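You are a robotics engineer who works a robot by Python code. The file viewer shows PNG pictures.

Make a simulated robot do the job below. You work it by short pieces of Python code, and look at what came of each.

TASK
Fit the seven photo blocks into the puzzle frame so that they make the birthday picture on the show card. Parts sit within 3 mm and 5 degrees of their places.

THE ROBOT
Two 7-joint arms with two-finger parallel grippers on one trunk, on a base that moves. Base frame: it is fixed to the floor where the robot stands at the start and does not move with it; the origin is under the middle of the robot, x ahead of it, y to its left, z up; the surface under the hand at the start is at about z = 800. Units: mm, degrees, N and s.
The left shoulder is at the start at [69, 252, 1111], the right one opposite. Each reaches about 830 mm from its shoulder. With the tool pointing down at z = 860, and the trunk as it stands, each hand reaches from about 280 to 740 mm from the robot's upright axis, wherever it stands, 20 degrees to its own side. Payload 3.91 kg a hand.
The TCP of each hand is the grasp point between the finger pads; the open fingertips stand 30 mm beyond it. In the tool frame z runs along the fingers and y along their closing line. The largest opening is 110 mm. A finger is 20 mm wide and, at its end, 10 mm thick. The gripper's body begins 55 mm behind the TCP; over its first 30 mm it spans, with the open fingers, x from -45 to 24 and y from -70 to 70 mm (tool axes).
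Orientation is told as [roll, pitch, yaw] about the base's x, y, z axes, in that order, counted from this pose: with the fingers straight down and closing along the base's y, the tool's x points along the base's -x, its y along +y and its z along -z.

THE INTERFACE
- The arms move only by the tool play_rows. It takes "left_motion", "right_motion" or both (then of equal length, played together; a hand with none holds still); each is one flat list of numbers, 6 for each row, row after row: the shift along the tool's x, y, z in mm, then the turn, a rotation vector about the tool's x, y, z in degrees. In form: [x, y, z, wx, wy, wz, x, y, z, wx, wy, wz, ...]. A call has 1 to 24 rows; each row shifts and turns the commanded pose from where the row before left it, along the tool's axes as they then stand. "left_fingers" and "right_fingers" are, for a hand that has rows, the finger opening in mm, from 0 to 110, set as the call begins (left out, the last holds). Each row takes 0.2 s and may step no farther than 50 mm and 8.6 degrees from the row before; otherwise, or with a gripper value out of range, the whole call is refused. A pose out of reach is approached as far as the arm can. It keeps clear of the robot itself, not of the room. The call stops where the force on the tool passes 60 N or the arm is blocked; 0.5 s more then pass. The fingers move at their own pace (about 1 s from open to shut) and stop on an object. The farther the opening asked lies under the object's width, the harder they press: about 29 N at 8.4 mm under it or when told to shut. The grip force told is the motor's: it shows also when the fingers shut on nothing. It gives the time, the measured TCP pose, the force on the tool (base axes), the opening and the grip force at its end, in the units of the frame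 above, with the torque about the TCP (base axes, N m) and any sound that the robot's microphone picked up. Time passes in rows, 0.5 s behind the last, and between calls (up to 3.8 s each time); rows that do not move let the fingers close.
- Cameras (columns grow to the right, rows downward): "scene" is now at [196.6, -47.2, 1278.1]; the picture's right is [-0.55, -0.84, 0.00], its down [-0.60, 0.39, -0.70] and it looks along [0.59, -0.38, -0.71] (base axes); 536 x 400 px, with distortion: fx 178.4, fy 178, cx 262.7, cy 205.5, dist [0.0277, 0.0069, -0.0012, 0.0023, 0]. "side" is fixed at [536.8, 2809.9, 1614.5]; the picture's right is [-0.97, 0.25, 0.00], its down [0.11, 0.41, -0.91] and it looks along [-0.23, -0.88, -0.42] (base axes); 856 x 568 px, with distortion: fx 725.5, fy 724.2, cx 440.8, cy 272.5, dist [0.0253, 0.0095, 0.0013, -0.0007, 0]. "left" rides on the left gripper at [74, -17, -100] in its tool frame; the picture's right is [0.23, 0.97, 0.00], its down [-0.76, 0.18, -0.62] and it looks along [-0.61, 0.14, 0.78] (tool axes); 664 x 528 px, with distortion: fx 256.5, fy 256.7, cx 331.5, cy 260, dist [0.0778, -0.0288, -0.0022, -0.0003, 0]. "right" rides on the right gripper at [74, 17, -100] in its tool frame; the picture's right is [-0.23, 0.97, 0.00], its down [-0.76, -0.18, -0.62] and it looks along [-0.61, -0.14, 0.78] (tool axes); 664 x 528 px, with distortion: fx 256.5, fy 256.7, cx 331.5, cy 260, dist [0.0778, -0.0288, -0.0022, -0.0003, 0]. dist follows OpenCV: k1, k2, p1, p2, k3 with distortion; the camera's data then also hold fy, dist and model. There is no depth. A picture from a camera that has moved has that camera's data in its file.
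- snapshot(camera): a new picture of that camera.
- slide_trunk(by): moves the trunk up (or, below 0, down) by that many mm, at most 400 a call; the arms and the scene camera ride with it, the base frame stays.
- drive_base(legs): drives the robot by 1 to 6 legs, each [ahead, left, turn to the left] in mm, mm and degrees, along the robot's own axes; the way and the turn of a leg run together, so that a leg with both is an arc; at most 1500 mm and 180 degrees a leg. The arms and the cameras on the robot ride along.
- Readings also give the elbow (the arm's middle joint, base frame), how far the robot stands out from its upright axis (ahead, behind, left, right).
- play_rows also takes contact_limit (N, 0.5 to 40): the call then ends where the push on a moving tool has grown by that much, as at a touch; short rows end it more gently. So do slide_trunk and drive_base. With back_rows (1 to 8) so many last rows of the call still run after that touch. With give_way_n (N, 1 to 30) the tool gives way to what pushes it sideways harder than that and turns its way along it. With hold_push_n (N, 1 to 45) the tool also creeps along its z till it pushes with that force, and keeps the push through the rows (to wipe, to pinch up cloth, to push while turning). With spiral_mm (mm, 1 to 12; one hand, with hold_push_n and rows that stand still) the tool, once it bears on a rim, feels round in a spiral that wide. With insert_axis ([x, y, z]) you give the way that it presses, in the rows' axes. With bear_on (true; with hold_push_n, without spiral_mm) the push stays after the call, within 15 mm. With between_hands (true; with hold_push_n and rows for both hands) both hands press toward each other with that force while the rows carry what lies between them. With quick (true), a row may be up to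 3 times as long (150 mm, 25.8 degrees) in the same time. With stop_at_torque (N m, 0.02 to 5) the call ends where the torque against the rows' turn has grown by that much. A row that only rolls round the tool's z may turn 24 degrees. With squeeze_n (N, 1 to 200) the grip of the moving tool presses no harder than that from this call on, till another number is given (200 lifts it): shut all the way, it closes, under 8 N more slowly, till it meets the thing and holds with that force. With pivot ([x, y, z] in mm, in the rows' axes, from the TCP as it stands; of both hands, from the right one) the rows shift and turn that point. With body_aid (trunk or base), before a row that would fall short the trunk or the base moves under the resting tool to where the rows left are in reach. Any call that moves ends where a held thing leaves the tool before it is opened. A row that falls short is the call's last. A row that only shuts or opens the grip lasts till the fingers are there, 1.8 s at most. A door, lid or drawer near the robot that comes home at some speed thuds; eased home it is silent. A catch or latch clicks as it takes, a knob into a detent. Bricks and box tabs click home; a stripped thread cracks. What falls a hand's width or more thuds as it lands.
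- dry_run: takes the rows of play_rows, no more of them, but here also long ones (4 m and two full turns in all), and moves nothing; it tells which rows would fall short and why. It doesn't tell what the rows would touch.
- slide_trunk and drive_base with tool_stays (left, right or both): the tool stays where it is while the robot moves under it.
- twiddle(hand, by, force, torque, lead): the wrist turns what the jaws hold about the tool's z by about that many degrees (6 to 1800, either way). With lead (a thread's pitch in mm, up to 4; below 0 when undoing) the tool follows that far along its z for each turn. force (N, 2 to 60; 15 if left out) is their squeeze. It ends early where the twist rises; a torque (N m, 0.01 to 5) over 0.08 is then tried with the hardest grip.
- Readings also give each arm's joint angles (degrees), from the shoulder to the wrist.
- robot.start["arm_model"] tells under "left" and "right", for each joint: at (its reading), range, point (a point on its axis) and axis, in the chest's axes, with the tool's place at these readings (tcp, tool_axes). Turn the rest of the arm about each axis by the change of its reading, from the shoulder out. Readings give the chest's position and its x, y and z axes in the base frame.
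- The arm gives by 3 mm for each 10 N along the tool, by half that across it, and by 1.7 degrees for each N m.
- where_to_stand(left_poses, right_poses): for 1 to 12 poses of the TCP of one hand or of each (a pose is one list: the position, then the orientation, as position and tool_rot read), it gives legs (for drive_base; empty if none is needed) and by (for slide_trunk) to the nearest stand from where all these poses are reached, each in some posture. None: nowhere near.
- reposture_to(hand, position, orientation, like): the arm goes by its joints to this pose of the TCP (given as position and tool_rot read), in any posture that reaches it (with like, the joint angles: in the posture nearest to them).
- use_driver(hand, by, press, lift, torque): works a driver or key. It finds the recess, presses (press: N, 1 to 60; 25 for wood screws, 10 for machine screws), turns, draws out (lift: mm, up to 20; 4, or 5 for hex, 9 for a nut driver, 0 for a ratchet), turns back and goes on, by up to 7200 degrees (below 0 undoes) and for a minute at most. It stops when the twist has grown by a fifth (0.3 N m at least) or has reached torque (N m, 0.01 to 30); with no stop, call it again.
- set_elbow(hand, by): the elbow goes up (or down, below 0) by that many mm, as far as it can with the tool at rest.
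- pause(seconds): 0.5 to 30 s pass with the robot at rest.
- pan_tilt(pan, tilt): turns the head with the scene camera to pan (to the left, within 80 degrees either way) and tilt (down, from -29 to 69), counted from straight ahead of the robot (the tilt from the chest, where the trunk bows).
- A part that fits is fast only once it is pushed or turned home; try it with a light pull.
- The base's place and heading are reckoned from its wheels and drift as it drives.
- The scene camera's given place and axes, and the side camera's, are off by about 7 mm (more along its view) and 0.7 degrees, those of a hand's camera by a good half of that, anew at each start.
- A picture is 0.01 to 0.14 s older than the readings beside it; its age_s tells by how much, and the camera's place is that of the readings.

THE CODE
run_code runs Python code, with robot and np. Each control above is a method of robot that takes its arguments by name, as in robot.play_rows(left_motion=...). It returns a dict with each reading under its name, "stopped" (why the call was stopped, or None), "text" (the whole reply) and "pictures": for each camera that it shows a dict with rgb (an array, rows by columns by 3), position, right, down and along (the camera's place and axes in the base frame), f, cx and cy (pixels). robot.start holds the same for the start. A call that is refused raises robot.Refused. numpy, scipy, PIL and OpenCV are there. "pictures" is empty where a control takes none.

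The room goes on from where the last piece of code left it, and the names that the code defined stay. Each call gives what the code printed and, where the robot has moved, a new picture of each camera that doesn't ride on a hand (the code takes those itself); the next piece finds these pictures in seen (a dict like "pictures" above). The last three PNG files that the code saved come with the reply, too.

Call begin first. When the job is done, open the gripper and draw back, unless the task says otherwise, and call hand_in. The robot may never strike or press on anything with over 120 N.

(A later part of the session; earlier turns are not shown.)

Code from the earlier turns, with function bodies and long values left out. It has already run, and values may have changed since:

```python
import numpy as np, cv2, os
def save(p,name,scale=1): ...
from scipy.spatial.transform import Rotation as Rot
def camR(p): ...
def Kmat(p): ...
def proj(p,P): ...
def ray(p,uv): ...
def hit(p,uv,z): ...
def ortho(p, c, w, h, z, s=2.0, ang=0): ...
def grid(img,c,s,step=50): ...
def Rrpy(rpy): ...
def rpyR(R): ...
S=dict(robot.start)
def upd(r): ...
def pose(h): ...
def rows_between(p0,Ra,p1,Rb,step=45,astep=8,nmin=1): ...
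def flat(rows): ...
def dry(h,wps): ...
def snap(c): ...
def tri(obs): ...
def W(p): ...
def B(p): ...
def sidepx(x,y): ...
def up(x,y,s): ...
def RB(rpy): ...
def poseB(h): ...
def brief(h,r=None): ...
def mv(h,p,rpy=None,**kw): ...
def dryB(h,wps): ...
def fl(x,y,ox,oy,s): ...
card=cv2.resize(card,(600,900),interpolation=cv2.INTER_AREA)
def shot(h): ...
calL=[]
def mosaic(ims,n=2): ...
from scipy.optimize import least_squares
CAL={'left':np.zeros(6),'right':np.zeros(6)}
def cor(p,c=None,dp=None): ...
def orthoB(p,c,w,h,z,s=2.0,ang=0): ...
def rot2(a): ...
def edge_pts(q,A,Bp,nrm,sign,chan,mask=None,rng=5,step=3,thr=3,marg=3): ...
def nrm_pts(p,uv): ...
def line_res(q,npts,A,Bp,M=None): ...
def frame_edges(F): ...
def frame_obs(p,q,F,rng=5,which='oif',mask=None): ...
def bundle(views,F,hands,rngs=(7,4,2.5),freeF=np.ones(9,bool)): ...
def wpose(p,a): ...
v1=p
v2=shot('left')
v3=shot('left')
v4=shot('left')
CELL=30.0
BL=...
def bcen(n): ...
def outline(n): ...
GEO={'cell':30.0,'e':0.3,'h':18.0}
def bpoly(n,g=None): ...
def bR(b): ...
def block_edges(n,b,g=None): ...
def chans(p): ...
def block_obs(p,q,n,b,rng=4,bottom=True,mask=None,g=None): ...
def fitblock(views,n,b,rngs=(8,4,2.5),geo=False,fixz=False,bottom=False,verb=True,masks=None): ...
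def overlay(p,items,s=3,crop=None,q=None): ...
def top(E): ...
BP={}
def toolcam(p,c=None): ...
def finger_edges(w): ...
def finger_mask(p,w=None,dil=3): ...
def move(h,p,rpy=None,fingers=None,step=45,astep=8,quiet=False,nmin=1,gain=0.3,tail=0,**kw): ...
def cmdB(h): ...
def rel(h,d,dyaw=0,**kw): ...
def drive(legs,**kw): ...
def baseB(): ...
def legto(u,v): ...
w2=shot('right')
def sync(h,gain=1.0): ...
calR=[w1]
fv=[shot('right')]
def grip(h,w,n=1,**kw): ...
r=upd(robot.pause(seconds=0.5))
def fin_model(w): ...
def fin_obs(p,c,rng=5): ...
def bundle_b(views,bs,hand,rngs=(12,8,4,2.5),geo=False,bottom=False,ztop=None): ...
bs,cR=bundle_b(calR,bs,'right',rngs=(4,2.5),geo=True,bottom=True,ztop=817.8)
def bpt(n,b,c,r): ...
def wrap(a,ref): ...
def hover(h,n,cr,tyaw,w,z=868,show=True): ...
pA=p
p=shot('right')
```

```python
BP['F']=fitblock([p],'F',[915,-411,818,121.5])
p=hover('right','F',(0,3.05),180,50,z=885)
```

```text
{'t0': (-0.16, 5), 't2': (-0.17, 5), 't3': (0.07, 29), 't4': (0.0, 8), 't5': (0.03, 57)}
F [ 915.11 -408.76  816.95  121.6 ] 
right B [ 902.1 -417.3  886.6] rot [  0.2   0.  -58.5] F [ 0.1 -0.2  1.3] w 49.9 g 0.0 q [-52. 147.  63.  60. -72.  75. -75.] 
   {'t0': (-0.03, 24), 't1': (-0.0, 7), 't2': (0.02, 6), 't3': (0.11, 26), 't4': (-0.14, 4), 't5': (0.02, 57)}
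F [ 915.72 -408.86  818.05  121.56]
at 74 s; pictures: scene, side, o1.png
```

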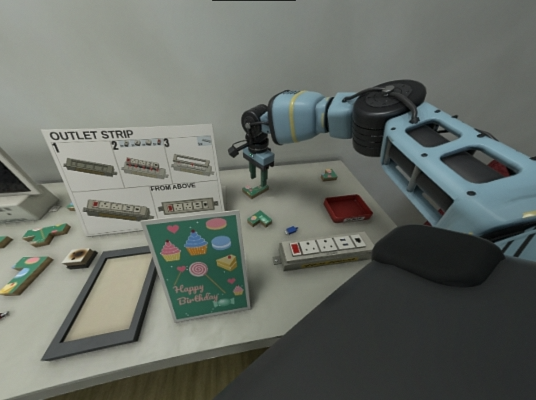

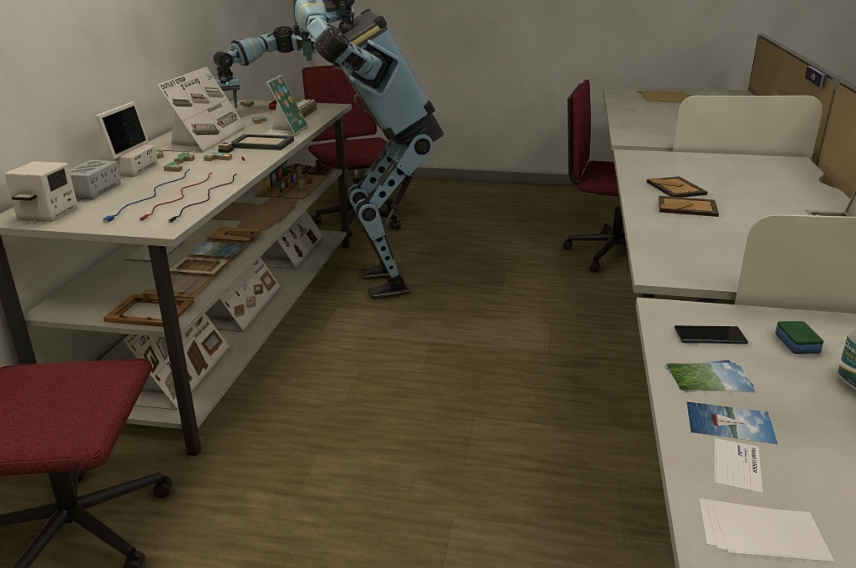

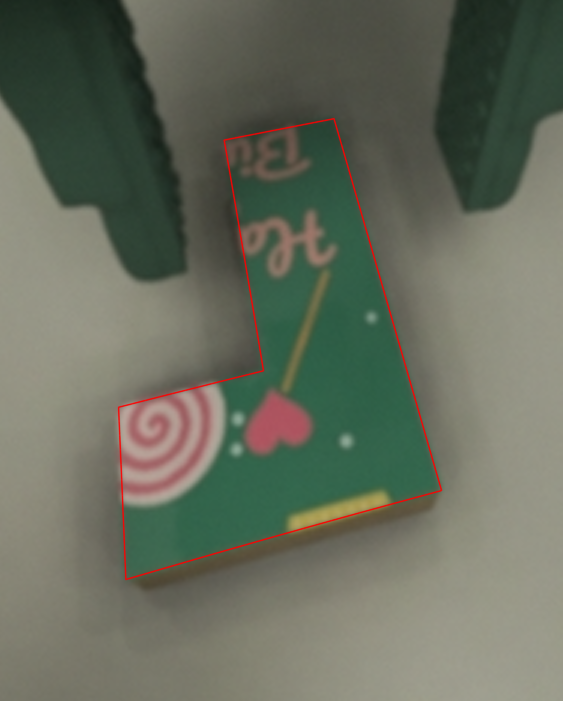

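```python
def inhand(p,n,b):
    """block pose in the tool frame from bench pose b seen in picture p (uses picture's own camera pose)"""
    q=cor(p); qt=nomcam(p['hand']); M=np.array([q['right'],q['down'],q['along']]); Mt=qt['M']
    Rt=M.T@Mt  # tool->bench
    tp=q['position']-Rt@qt['pos']
    return Rt.T@(b[:3]-tp),Rt.T@bR(b)
NOM={}
def nomcam(h):
    if h not in NOM:
        vs=calL[1:]+[v1,v2,v3,v4] if h=='left' else calR+fv
        qs=[toolcam(p,np.zeros(6)) for p in vs]
        NOM[h]=Rot.from_matrix([np.array([q['right'],q['down'],q['along']]) for q in qs]).mean().as_matrix()
    c=CAL[h]
    return {'pos':np.array([74,-17 if h=='left' else 17,-100.])+c[:3],'M':NOM[h]@Rot.from_rotvec(np.radians(c[3:])).as_matrix().T}
def toolcam0(p):
    r=dict(p); n=nomcam(p['hand']); r['position']=n['pos']; r['right'],r['down'],r['along']=n['M']; r['B']=True; return r
def descend(h,n,cr,tyaw,zt):
    b=BP[n]; xy=bpt(n,b,*cr); yaw=wrap(b[3]+tyaw,cmdB(h)[1][2])
    r=dryB(h,[((*xy,zt),(0,0,yaw))])
    if 'every row' not in r['text']: return None
    mv(h,(*xy,856),(0,0,yaw),step=15,quiet=True)
    r=mv(h,(*xy,zt),(0,0,yaw),step=3,contact_limit=4,tail=1)
    p=shot(h); b2=fitblock([p],n,b,rngs=(6,3,2.5)); t,R=inhand(p,n,b2)
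    g=t+R@np.r_[(np.array([2.5-cr[1],1.5-cr[0]])-bcen(n))*CELL,0]
    print('grip point in tool',g.round(1))
    save(overlay(p,[(top(block_edges(n,b2)),(255,0,0))],3,120),'o1.png')
    return (not r['stopped']) and abs(g[0])<4 and abs(g[1])<4
def take(h,lift=40,sq=20):
    r=grip(h,0,1,squeeze_n=sq); brief(h,r)
    r=rel(h,(0,0,lift),step=8,tail=1)
    p=shot(h); save(p['rgb'][::-1,::-1].copy(),'r.png',1.5); return p
ok=descend('right','F',(0,3.05),180,835)
if ok: p=take('right')
```

```text
every row is in reach
right B [ 904.  -417.5  834.8] rot [  0.2   0.  -58.6] F [-0.5  0.8  0.1] w 49.9 g 0.1 q [-64. 146.  76.  56. -83.  76. -75.] 
   {'t0': (0.03, 24), 't1': (0.0, 7), 't2': (0.13, 3), 't3': (0.02, 21), 't5': (0.02, 42)}
F [ 915.54 -408.11  818.51  121.55] 
grip point in tool [ 1.1  0.1 16.4]
right B [ 903.9 -417.6  835.3] rot [  0.2   0.  -58.6] F [-0.2  0.4 -0.4] w 28.4 g 18.5 q [-64. 146.  76.  56. -83.  76. -75.] 
right B [ 903.6 -418.4  874.9] rot [  0.2   0.  -58.6] F [0.6 0.1 0.3] w 28.4 g 17.9 q [-59. 146.  73.  58. -80.  78. -74.]
at 79 s; pictures: scene, side, o1.png, r.png
```

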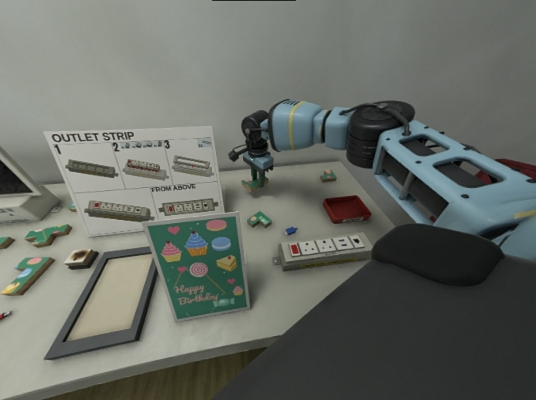

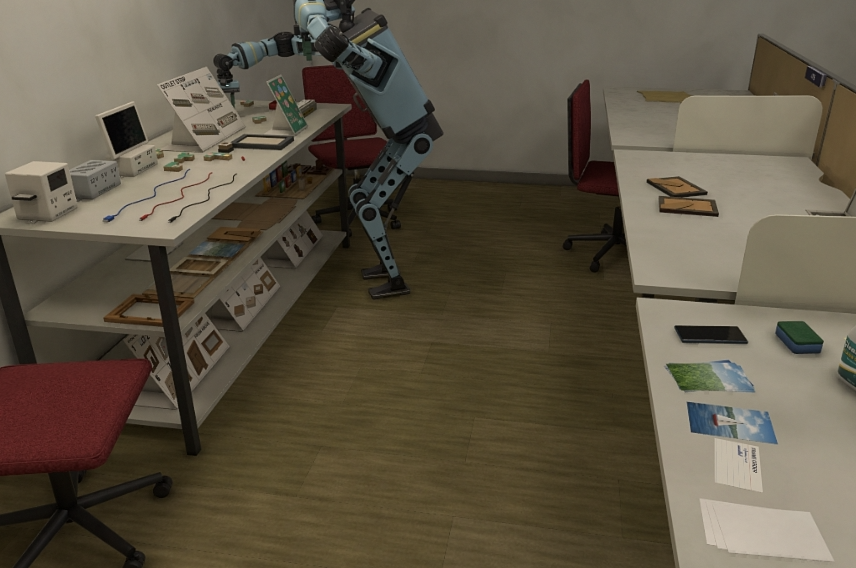

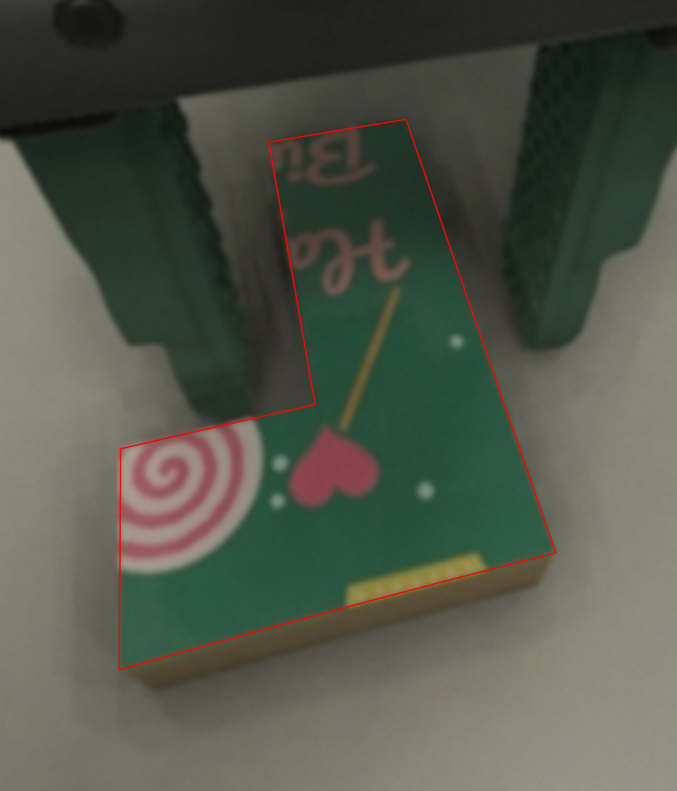

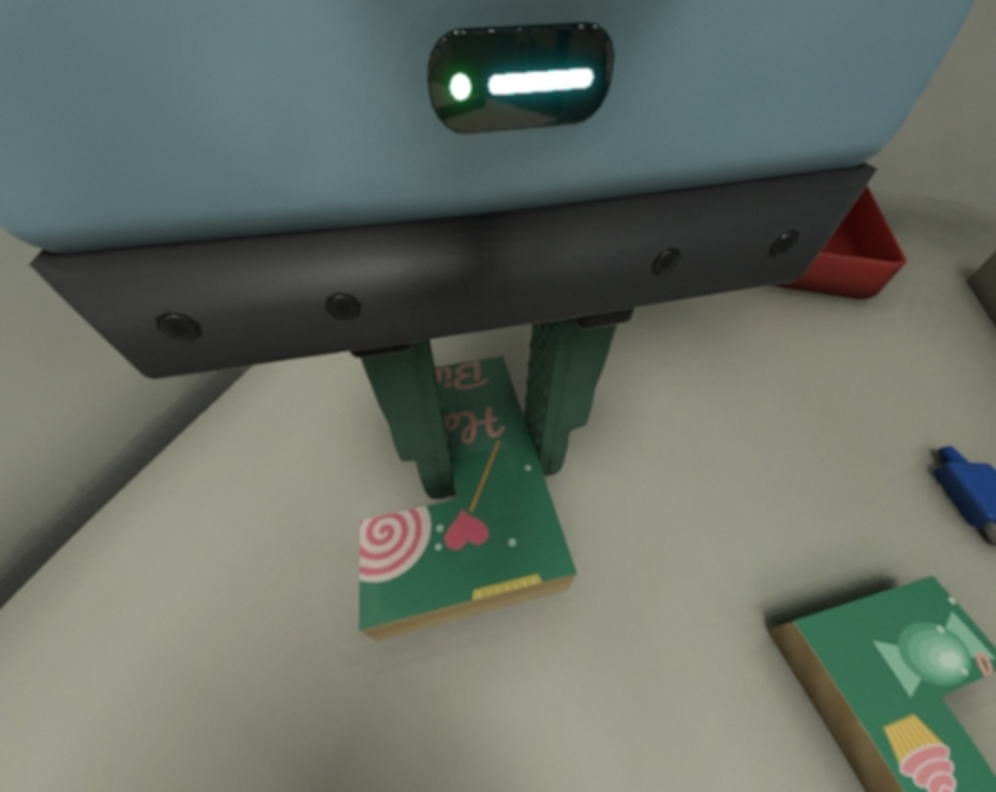

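```python
print('left chair',B(hit(seen['side'],[(148,365),(100,460)],470)),B(hit(seen['side'],[(163,490),(135,562)],0)))
r=dryB('right',[((830,-500,1000),(0,0,-60)),((610,-530,1160),(0,0,-65))])
mv('right',(830,-500,1000),(0,0,-60),step=30)
mv('right',(610,-530,1160),(0,0,-65),step=30)
print(B(S['right_elbow']),B(S['left_elbow']))
```

```text
left chair [[ 482.47422364 1141.23598668  470.        ]
 [ 374.48390016 1547.38757991  470.        ]] [[ 514.91051281 1141.71128461    0.        ]
 [ 444.67235512 1423.25514189    0.        ]]
every row is in reach
right B [ 827.9 -500.1  998.1] rot [  0.3   0.2 -59.9] F [-0.1 -0.3 -0.7] w 28.4 g 18.4 q [-41. 125.  73.  89. -78.  90. -63.] 
right B [ 611.8 -531.3 1161.8] rot [  0.   -0.1 -64.9] F [ 1.2 -0.   0.8] w 28.4 g 18.0 q [-10. 114.  79. 122. -53. 109. -30.] 
[ 563.94783489 -812.79124597 1234.9       ] [ 199.21398468  165.97710176 1238.7       ]
at 83 s; pictures: scene, side
```

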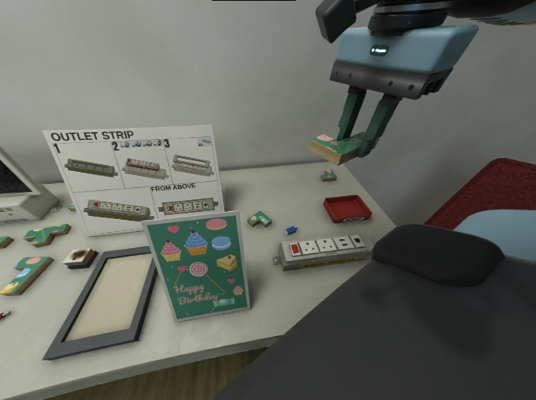

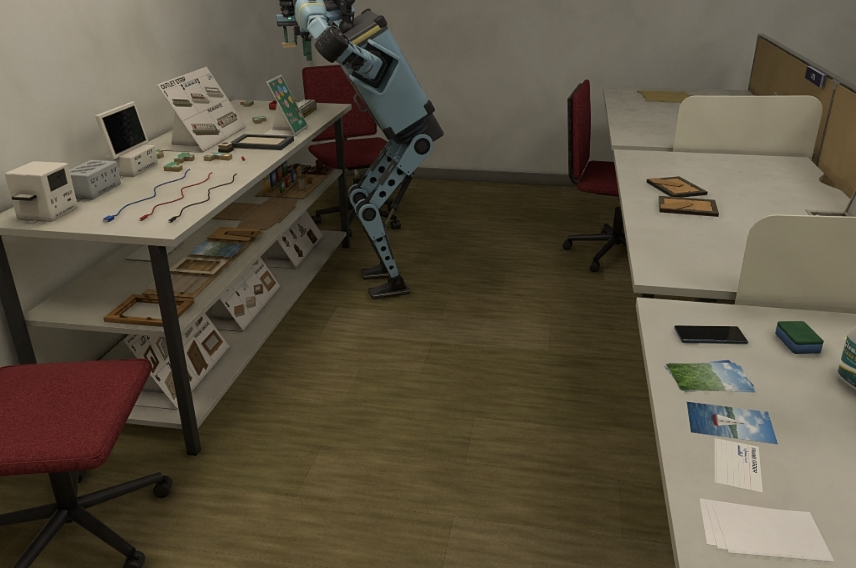

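```python
def goto(u,v,hd):
    b=baseB(); legs=[]
    if abs(b[2])>1.5 and abs(hd-b[2])>1.5:
        drive([[0,0,float(-b[2])]])
    legs=[legto(u,v)]; b=baseB()
    if abs(hd-b[2])>1.5: legs.append([0,0,float(hd-b[2])])
    return drive(legs)
r=goto(140,480,0); brief('right')
r=dryB('right',[((600,290,1000),(0,0,-135)),((640,320,900),(0,0,-180)),((640,320,835),(0,0,-180))])
```

```text
base B [ 177.3 -395.3] hd 0.0 stop None out [395.0, 299.0, 570.0, 613.0] trunk [-377.0, 137.0]
base B [144.6 470.5] hd -0.8 stop None out [395.0, 299.0, 570.0, 613.0] trunk [-377.0, 137.0]
right B [ 477.3  156.5 1160.7] rot [ -0.1  -0.1 -90.4] F [-0.1 -0.5 -0.4] w 28.4 g 18.7 q [-10. 114.  79. 122. -53. 108. -30.] 
every row is in reach
at 93 s; pictures: scene, side
```

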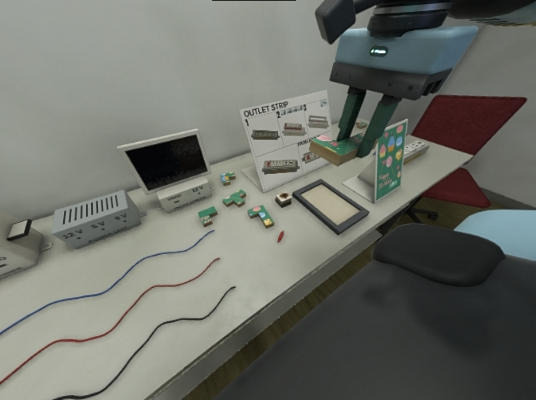

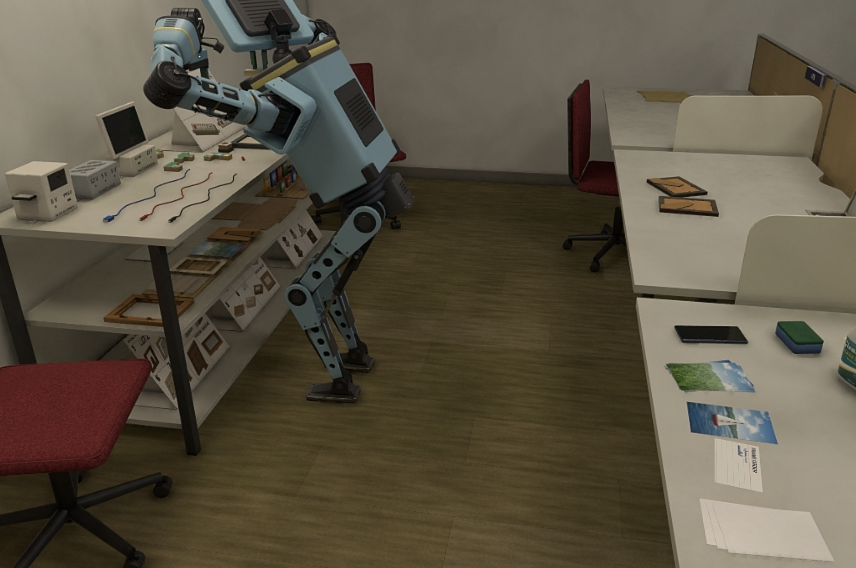

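```python
mv('right',(600,290,1000),(0,0,-135),step=30,astep=7)
mv('right',(640,325,910),(0,0,-180),step=30,astep=7,tail=1)
p=shot('right')
save(grid(orthoB(p,(620,280),420,360,800,2.5),(620,280),2.5,50),'o1.png')
```

```text
right B [ 601.5  290.4 1002.4] rot [   0.1    0.1 -135.1] F [-0.2  1.9 -1.2] w 28.4 g 17.9 q [-29. 142.  64. 112. -68.  77.  20.] 
right B [640.8 327.5 910.4] rot [   0.     0.  -179.9] F [-0.5 -0.4 -0.1] w 28.4 g 18.7 q [-55. 147.  80. 103. -86.  83.  68.]
at 97 s; pictures: scene, side, o1.png
```

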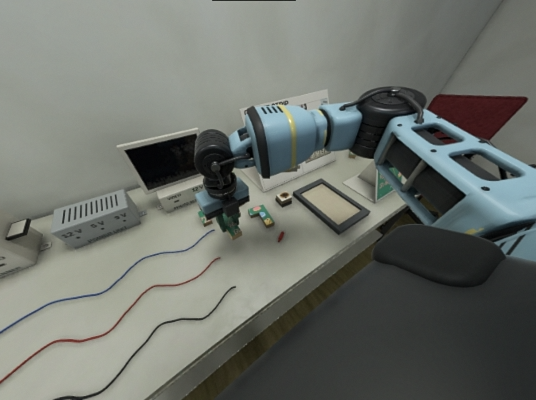

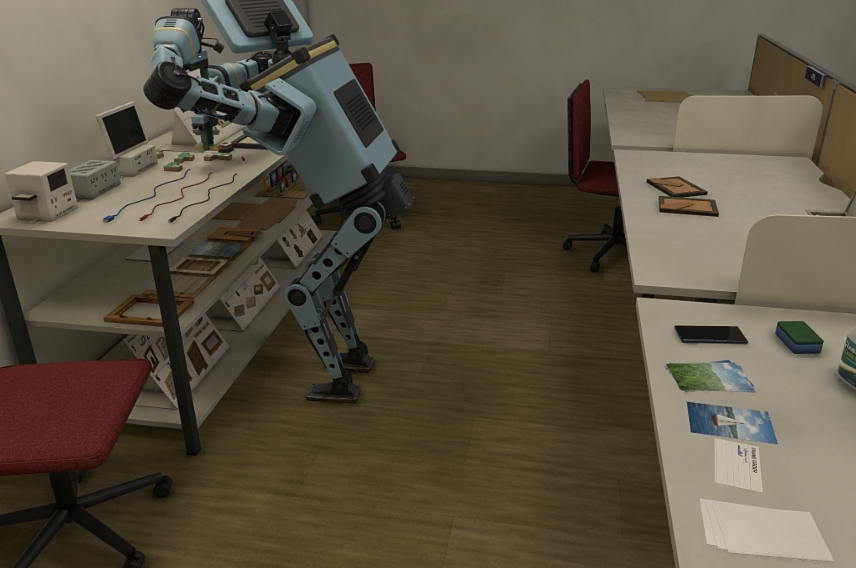

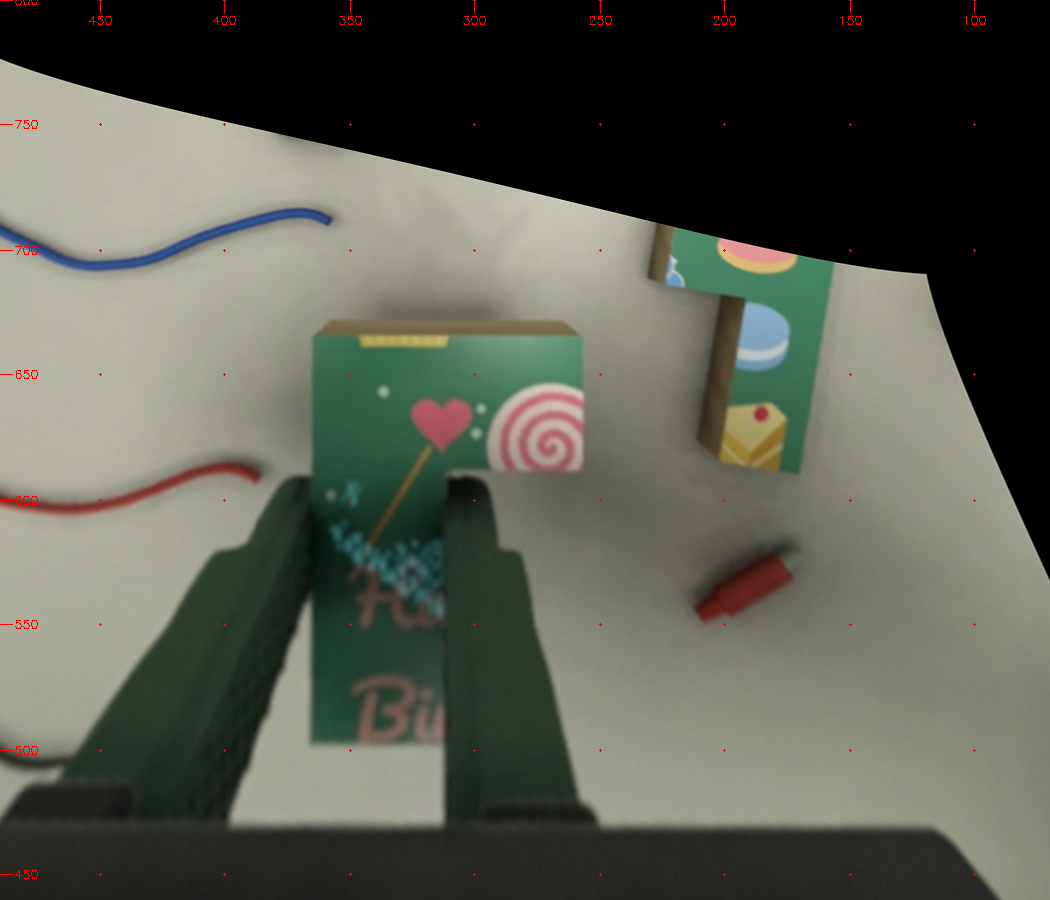

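```python
def setdown(h,xy,yaw,zt,w):
    r=dryB(h,[((*xy,zt),(0,0,yaw))])
    if 'every row' not in r['text']: return False
    mv(h,(*xy,zt+7),(0,0,yaw),step=15,tail=1)
    r=rel(h,(0,0,-11),step=0.8,contact_limit=3)
    if not r['stopped']: print('no touch'); return False
    grip(h,w,3); rel(h,(0,0,45),step=10,tail=1)
    return True
ok=setdown('right',(640,322),-180,835,48)
p=shot('right'); save(p['rgb'][::-1,::-1].copy(),'r.png',1.2)
if ok:
    mv('right',(480,170,1160),(0,0,-90),step=40)
    print(B(S['right_elbow']))
    r=goto(180,-400,25); brief('right')
```

```text
every row is in reach
right B [640.1 321.9 840.3] rot [   0.     0.1 -179.8] F [ 0.3 -0.2 -0.6] w 28.4 g 18.2 q [-64. 147.  80. 101. -95.  79.  68.] 
right B [639.  322.4 833.4] rot [   0.1   -0.  -179.8] F [ 0.1  0.3 -1. ] w 28.4 g 18.1 q [-67. 147.  81. 101. -97.  80.  68.] STOP stopped in row 10 (right hand): the force on the tool changed by as much as was asked; the commanded pose now lies on the row's line, as far along as the tool got
right B [639.2 322.2 880.7] rot [   0.1    0.1 -179.8] F [-0.2  0.1  0. ] w 47.5 g 0.1 q [-58. 146.  78. 103. -90.  80.  68.] 
right B [ 479.5  170.1 1158.5] rot [ -0.2   0.1 -90.2] F [0.3 0.9 0.3] w 47.5 g 0.0 q [-15. 116.  84. 122. -53. 108. -27.] 
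[ 324.20645053  -71.73518964 1235.4       ]
base B [ 177.  -399.5] hd 23.3 stop None out [398.0, 299.0, 571.0, 606.0] trunk [-378.0, 137.0]
right B [ 608.3 -531.6 1159.9] rot [ -0.3   0.  -66.4] F [-0.6 -0.3  0.4] w 47.5 g 0.0 q [-16. 116.  84. 122. -53. 109. -27.]
at 116 s; pictures: scene, side, r.png
```

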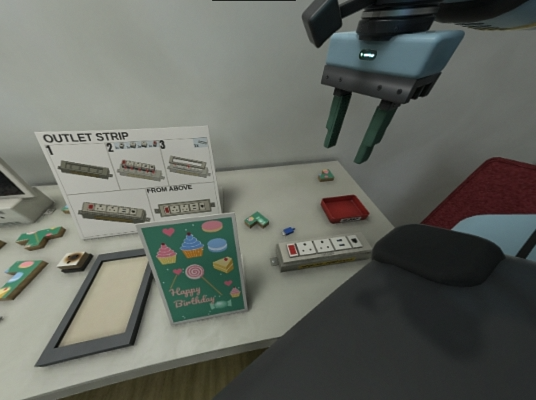

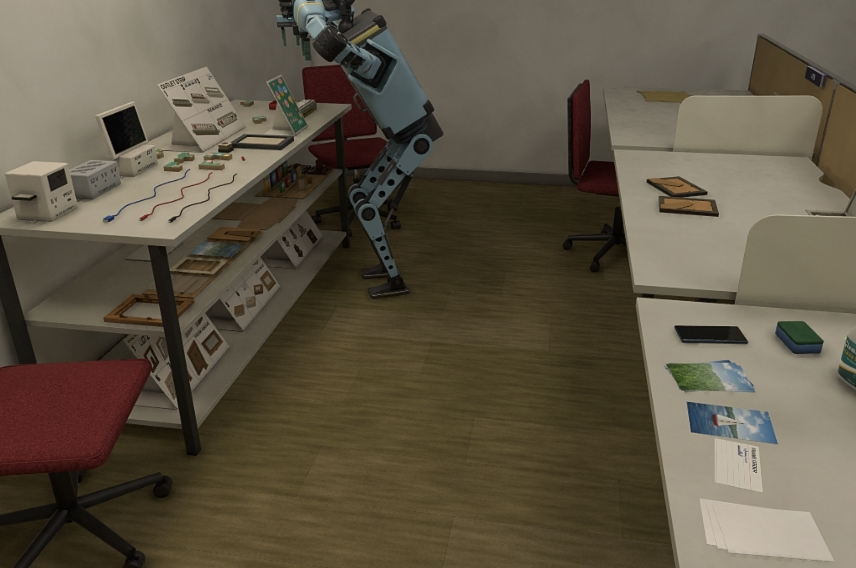

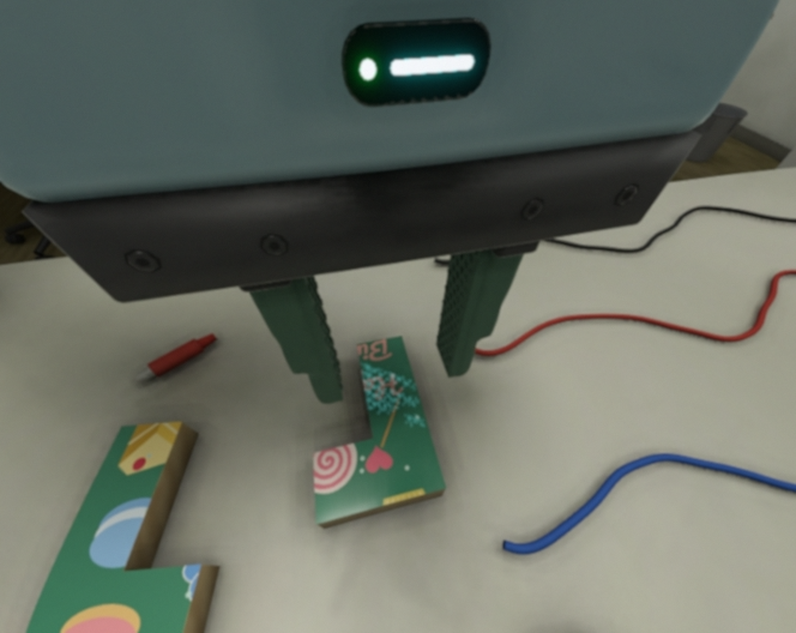

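```python
def block_tex(n,yaw,s=1.0,size=130):
    N=int(size*s); jj,ii=np.meshgrid((np.arange(N)-N/2+.5)/s,(np.arange(N)-N/2+.5)/s)
    xy=np.dstack([-ii,-jj])@rot2(yaw)+bcen(n)*CELL
    cx=(60-xy[...,1])/30; ry=(90-xy[...,0])/30
    m=np.zeros((N,N),bool)
    for c,r in BL[n]: m|=(np.floor(cx)==c)&(np.floor(ry)==r)
    t=cv2.remap(cv2.GaussianBlur(card,(0,0),2),(cx*150-.5).astype(np.float32),(ry*150-.5).astype(np.float32),cv2.INTER_LINEAR)
    return t,m
def feat(im):
    im=im.astype(np.float32); s=im.sum(2)+30
    return np.dstack([(im[...,1]-im[...,0])/s,(im[...,1]-im[...,2])/s*0.5])
def find(p,n,b,rad=60,dy=range(-12,13,3)):
    size=130; Wd=size+2*rad
    o=orthoB(p,b[:2],Wd,Wd,818,1.0); fo=feat(o)
    pm=dict(p); pm['rgb']=np.repeat((~finger_mask(p))[...,None].astype(np.uint8)*255,3,2)
    val=(orthoB(pm,b[:2],Wd,Wd,818,1.0)[...,0]>128).astype(np.float32)
    bg=np.median(fo[val>0],0); best=(-1e9,)
    for d in dy:
        t,m=block_tex(n,b[3]+d); ft=feat(t); ft[~m]=bg; ft=(ft-bg).astype(np.float32)
        a=((fo-bg)*val[...,None]).astype(np.float32)
        sc=2*cv2.matchTemplate(a,ft,cv2.TM_CCORR)-cv2.matchTemplate(val,(ft**2).sum(2),cv2.TM_CCORR)
        sc/=(ft**2).sum()
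        i,j=np.unravel_index(sc.argmax(),sc.shape)
        if sc[i,j]>best[0]: best=(sc[i,j],b[0]-(i-rad),b[1]-(j-rad),b[3]+d)
    print('find',n,np.round(best,2))
    return np.array([best[1],best[2],818,best[3]])
def locate(p,n,**kw):
    BP[n]=fitblock([p],n,find(p,n,BP[n],**kw),rngs=(5,3,2.5)); return BP[n]
mv('right',(760,-480,1050),(0,0,-56),fingers=90)
mv('right',(775,-420,920),(0,0,-56),tail=1)
p=shot('right'); locate(p,'G')
p=hover('right','G',(3,3.95),180,50,z=880)
print(B(S['right_elbow']))
```

```text
right B [ 758.7 -481.2 1048.5] rot [ -0.1   0.2 -56. ] F [-0.  -0.9  0.4] w 89.6 g 0.1 q [-31. 126.  71. 101. -72.  93. -56.] 
right B [ 776.  -418.7  918.9] rot [  0.    0.1 -55.9] F [-0.4  0.  -0.5] w 89.6 g 0.0 q [-44. 136.  66.  97. -79.  77. -52.] 
find G [   1.1   748.25 -408.12  123.63]
   {'t0': (0.17, 14), 't1': (0.1, 17), 't2': (-0.07, 13), 't3': (0.03, 37), 't4': (0.04, 37), 't5': (-0.04, 17)}
G [ 748.43 -408.03  817.59  122.67] 
right B [ 753.  -387.4  879.2] rot [ -0.1   0.  -57.1] F [ 0.8 -0.2  0.2] w 50.6 g 0.1 q [-47. 141.  64.  98. -82.  72. -44.] 
   {'t0': (0.02, 9), 't1': (0.03, 17), 't2': (-0.04, 14), 't3': (0.04, 35), 't4': (-0.05, 24)}
G [ 748.43 -408.44  817.45  122.78] 
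[ 664.36205885 -667.81526994 1160.6       ]
at 120 s; pictures: scene, side, o1.png
```

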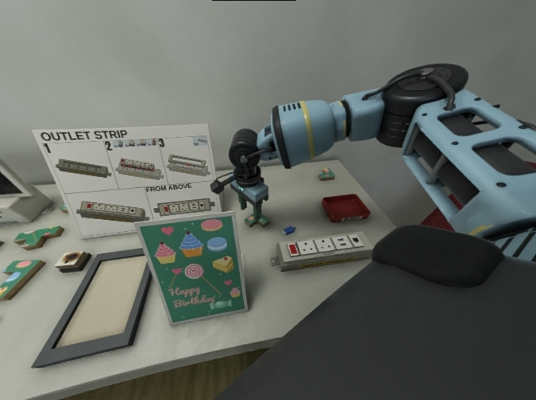

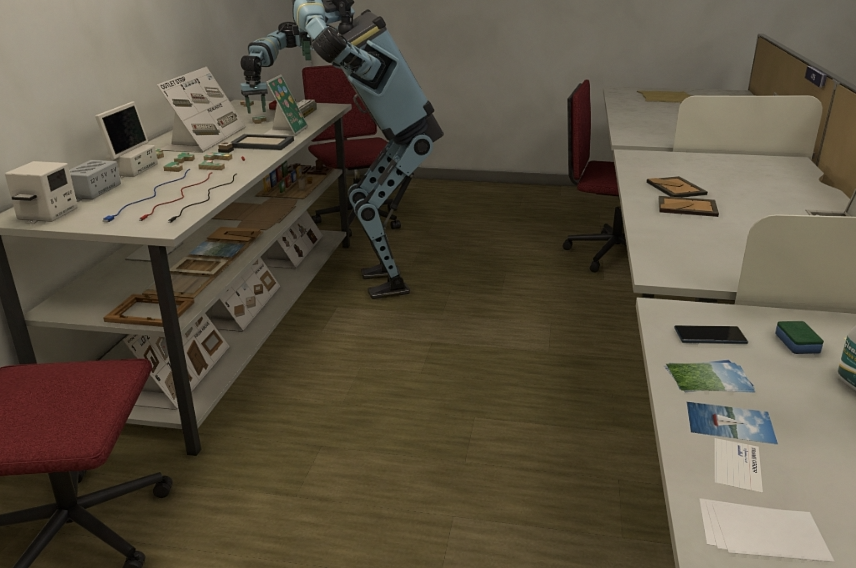

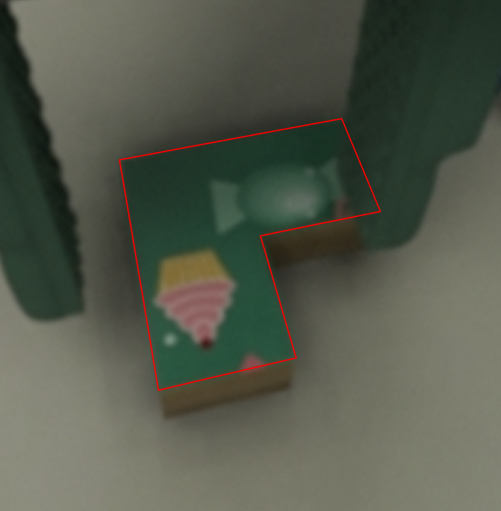

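```python
ok=descend('right','G',(3,3.95),180,835)
if ok:
    p=take('right')
    if 26<S['right_width']<31:
        mv('right',(760,-470,1050),(0,0,-60),step=30)
        mv('right',(610,-530,1160),(0,0,-65),step=30)
        print(B(S['right_elbow']))
        r=goto(110,480,0); brief('right')
        mv('right',(520,150,1000),(0,0,-135),step=30,astep=7)
        mv('right',(545,120,920),(0,0,-180),step=30,astep=7,tail=1)
        print(B(S['right_elbow']))
        p=shot('right')
        save(grid(orthoB(p,(540,130),420,300,800,2.5),(540,130),2.5,50),'o1.png')
```

```text
every row is in reach
right B [ 750.8 -385.7  834.9] rot [  0.    0.  -57.1] F [-0.4 -0.1  0.7] w 50.6 g 0.1 q [-53. 142.  63.  96. -85.  68. -44.] 
   {'t0': (0.22, 7), 't1': (-0.15, 17), 't2': (0.05, 14), 't3': (-0.2, 17), 't4': (0.12, 31)}
G [ 749.53 -407.07  818.04  122.94] 
grip point in tool [ 0.   1.3 17.9]
right B [ 750.8 -385.7  835. ] rot [  0.    0.  -57.1] F [-0.4 -0.7  0.8] w 28.7 g 17.6 q [-53. 142.  63.  96. -85.  68. -44.] 
right B [ 751.9 -386.3  875.6] rot [  0.    0.  -57.1] F [ 1.  -0.7 -0.1] w 28.7 g 17.1 q [-48. 140.  65.  98. -82.  72. -44.] 
right B [ 758.5 -470.2 1050.3] rot [  0.1  -0.3 -59.8] F [-0.6 -0.2  0.1] w 28.7 g 17.6 q [-30. 128.  70. 100. -71.  92. -51.] 
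right B [ 608.2 -529.5 1161.3] rot [  0.2  -0.1 -64.9] F [-0.4 -0.3 -0.4] w 28.7 g 16.9 q [ -9. 117.  78. 121. -52. 107. -30.] 
[ 560.10222634 -816.69269377 1247.1       ]
base B [ 176.8 -399. ] hd -0.5 stop None out [400.0, 300.0, 569.0, 606.0] trunk [-373.0, 141.0]
base B [ 99.4 469.5] hd 0.4 stop None out [400.0, 300.0, 570.0, 605.0] trunk [-373.0, 141.0]
right B [ 444.6  180.3 1160.9] rot [  0.1  -0.  -87.7] F [ 0.2  0.1 -0.3] w 28.7 g 17.2 q [ -9. 117.  78. 121. -52. 107. -30.] 
right B [520.  150.9 999.3] rot [   0.1    0.  -134.8] F [ 0.1  0.1 -0.2] w 28.7 g 16.7 q [-22. 114.  60. 122. -74.  87.   7.] 
right B [545.2 120.8 918.8] rot [  0.2   0.2 180. ] F [0.5 0.7 0.6] w 28.7 g 18.0 q [-29. 114.  52. 117. -83.  78.  46.] 
[ 314.74367226  -72.11706299 1173.1       ]
at 143 s; pictures: scene, side, r.png, o1.png
```

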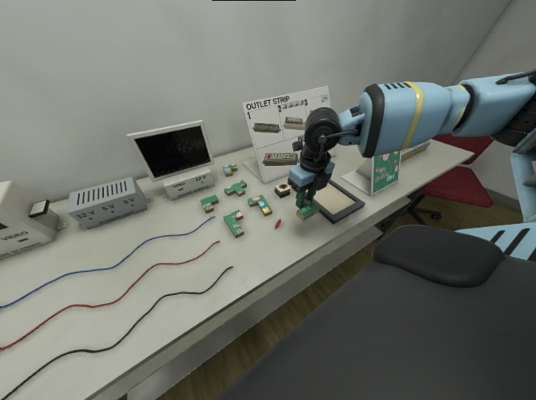

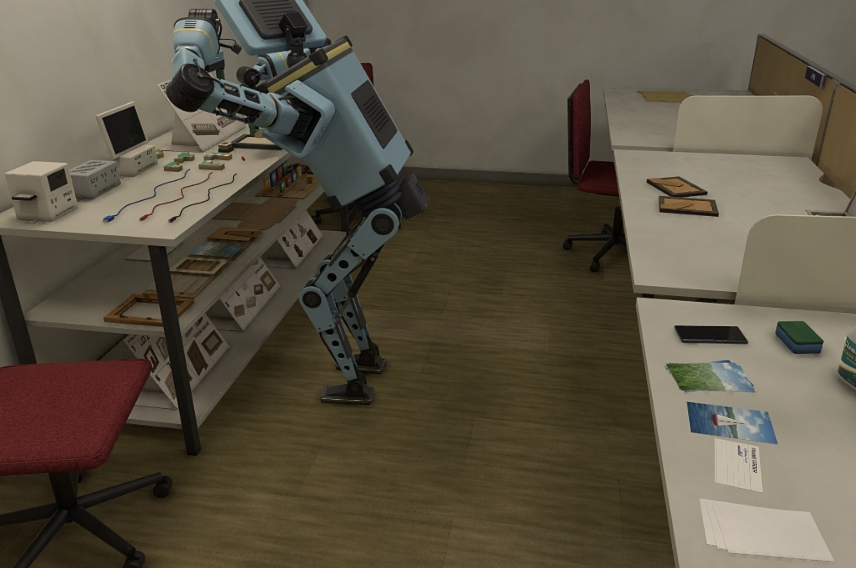

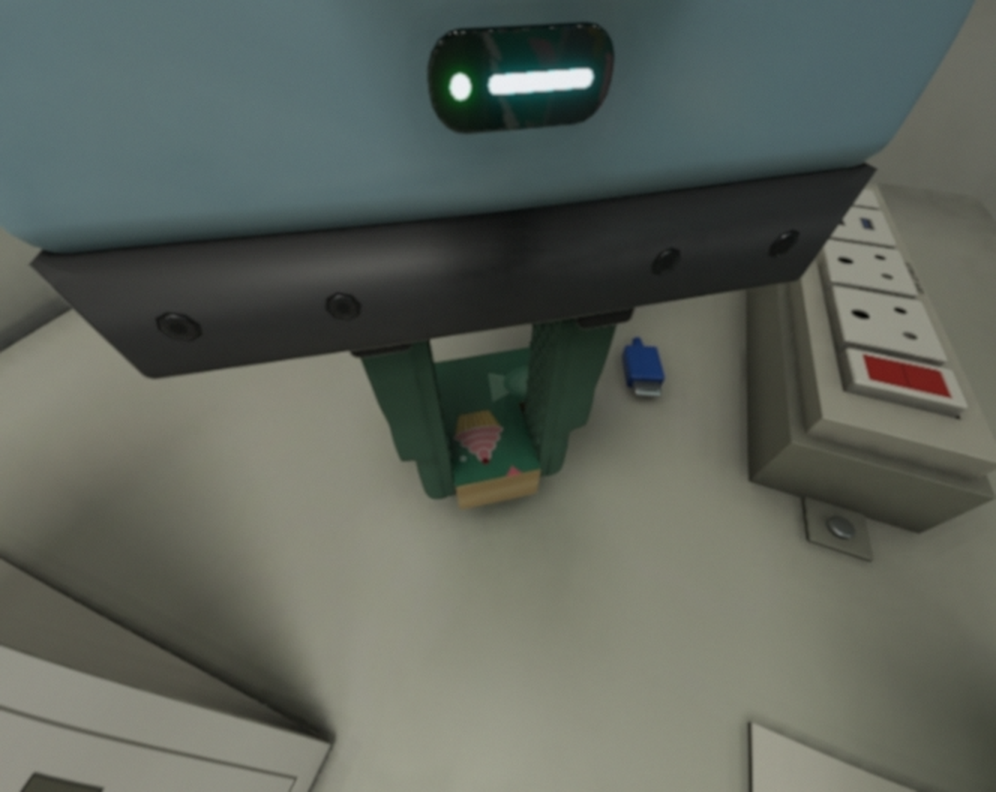

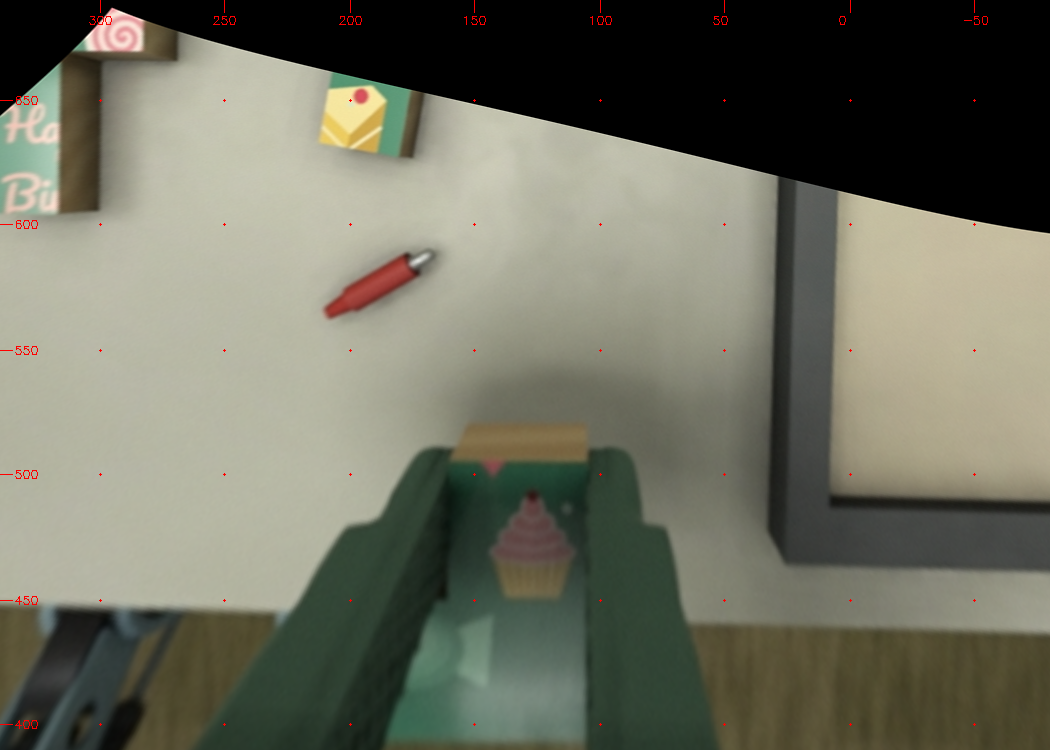

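```python
ok=setdown('right',(555,92),-181,835,46)
p=shot('right'); save(p['rgb'][::-1,::-1].copy(),'r.png',1.2)
if ok:
    mv('right',(450,170,1160),(0,0,-90),step=40)
    print(B(S['right_elbow']))
    r=goto(190,-430,27); brief('right')
    r=dryB('right',[((780,-650,1050),(0,0,-20)),((910,-715,930),(0,0,-2)),((945,-735,835),(0,0,-2))])
```

```text
every row is in reach
right B [555.1  92.5 840.9] rot [  0.1   0.1 179.1] F [ 0.7  0.7 -0.3] w 28.7 g 17.6 q [-37. 114.  48. 111. -89.  68.  43.] 
right B [554.5  92.4 835.3] rot [  0.1   0.1 179.1] F [ 0.2 -0.1  0.4] w 28.7 g 17.4 q [-38. 114.  48. 111. -89.  67.  43.] STOP stopped in row 11 (right hand): the force on the tool changed by as much as was asked; the commanded pose now lies on the row's line, as far along as the tool got
right B [555.1  91.6 879.8] rot [  0.    0.2 179. ] F [-0.4 -0.2 -0.1] w 45.5 g 0.1 q [-34. 113.  49. 112. -86.  72.  42.] 
right B [ 450.5  169.7 1160.1] rot [  0.    0.3 -90.3] F [ 0.1 -1.4  0.4] w 45.5 g 0.1 q [ -6. 116.  73. 120. -53. 106. -31.] 
[ 276.79540144  -64.82125997 1246.2       ]
base B [ 192.5 -415.9] hd 26.6 stop None out [406.0, 299.0, 571.0, 610.0] trunk [-376.0, 138.0]
right B [ 645.1 -529.2 1160.7] rot [  0.2   0.2 -64.2] F [-0.  -0.7  0.8] w 45.5 g 0.1 q [ -6. 116.  73. 120. -53. 106. -31.] 
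every row is in reach
at 161 s; pictures: scene, side, r.png
```

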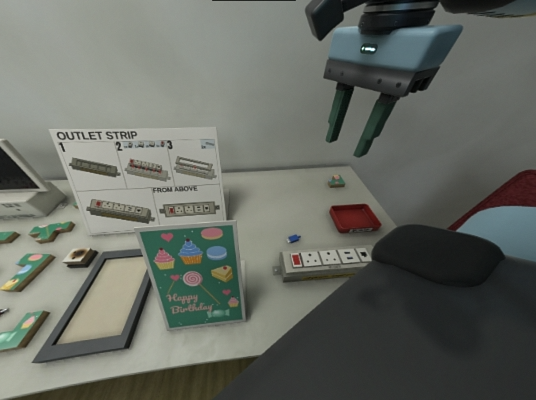

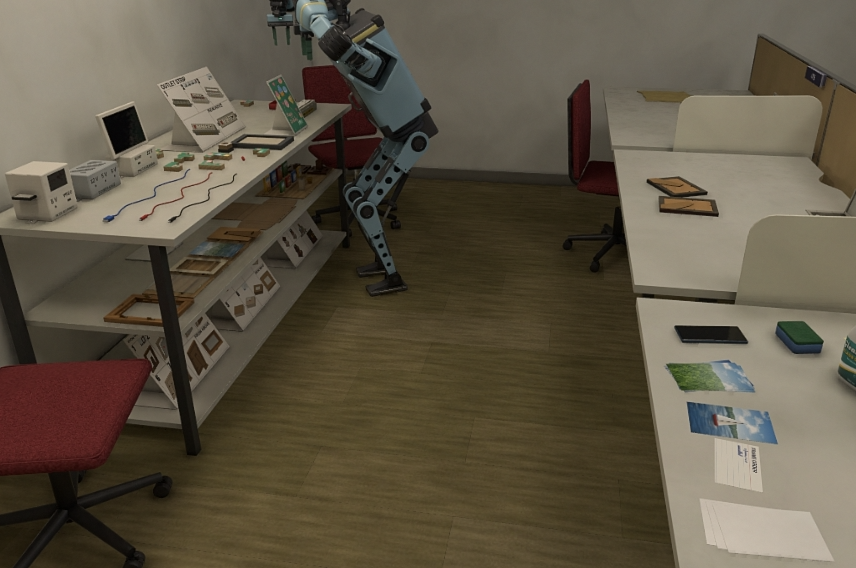

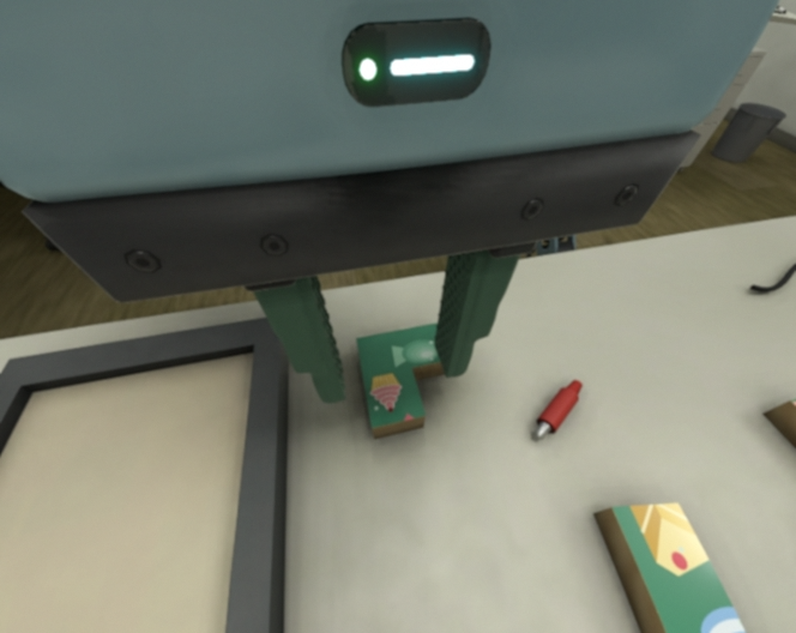

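```python
mv('right',(780,-650,1050),(0,0,-20),fingers=90)
mv('right',(915,-720,920),(0,0,-2),tail=1,step=35)
p=shot('right'); locate(p,'E')
p=hover('right','E',(0.5,0.05),180,80,z=880)
```

```text
right B [ 778.7 -651.  1053.1] rot [  0.1  -0.1 -20. ] F [-0.5 -0.2  0.2] w 89.9 g 0.1 q [ -16.   99.   64.  107.  -78.  105. -107.] 
right B [ 915.7 -720.5  918.6] rot [ 0.2  0.1 -2.2] F [ 0.1 -0.1  0.4] w 89.9 g 0.0 q [ -39.  110.   58.   71.  -79.   82. -153.] 
find E [   0.92  943.47 -737.15  176.19]
   {'t0': (0.03, 37), 't1': (-0.03, 12), 't2': (0.05, 17), 't3': (-0.06, 3), 't4': (0.14, 4), 't5': (-0.05, 37)}
E [ 942.65 -736.56  818.38  177.66] 
right B [ 928.4 -737.2  878.8] rot [-0.3  0.1 -2.3] F [ 0.7 -0.9 -0.1] w 80.2 g 0.1 q [ -45.  112.   56.   64.  -76.   76. -158.] 
   {'t0': (0.06, 37), 't1': (-0.15, 8), 't2': (0.22, 11), 't4': (0.32, 4), 't5': (-0.05, 37)}
E [ 942.35 -735.27  817.61  177.57]
at 167 s; pictures: scene, side, o1.png
```

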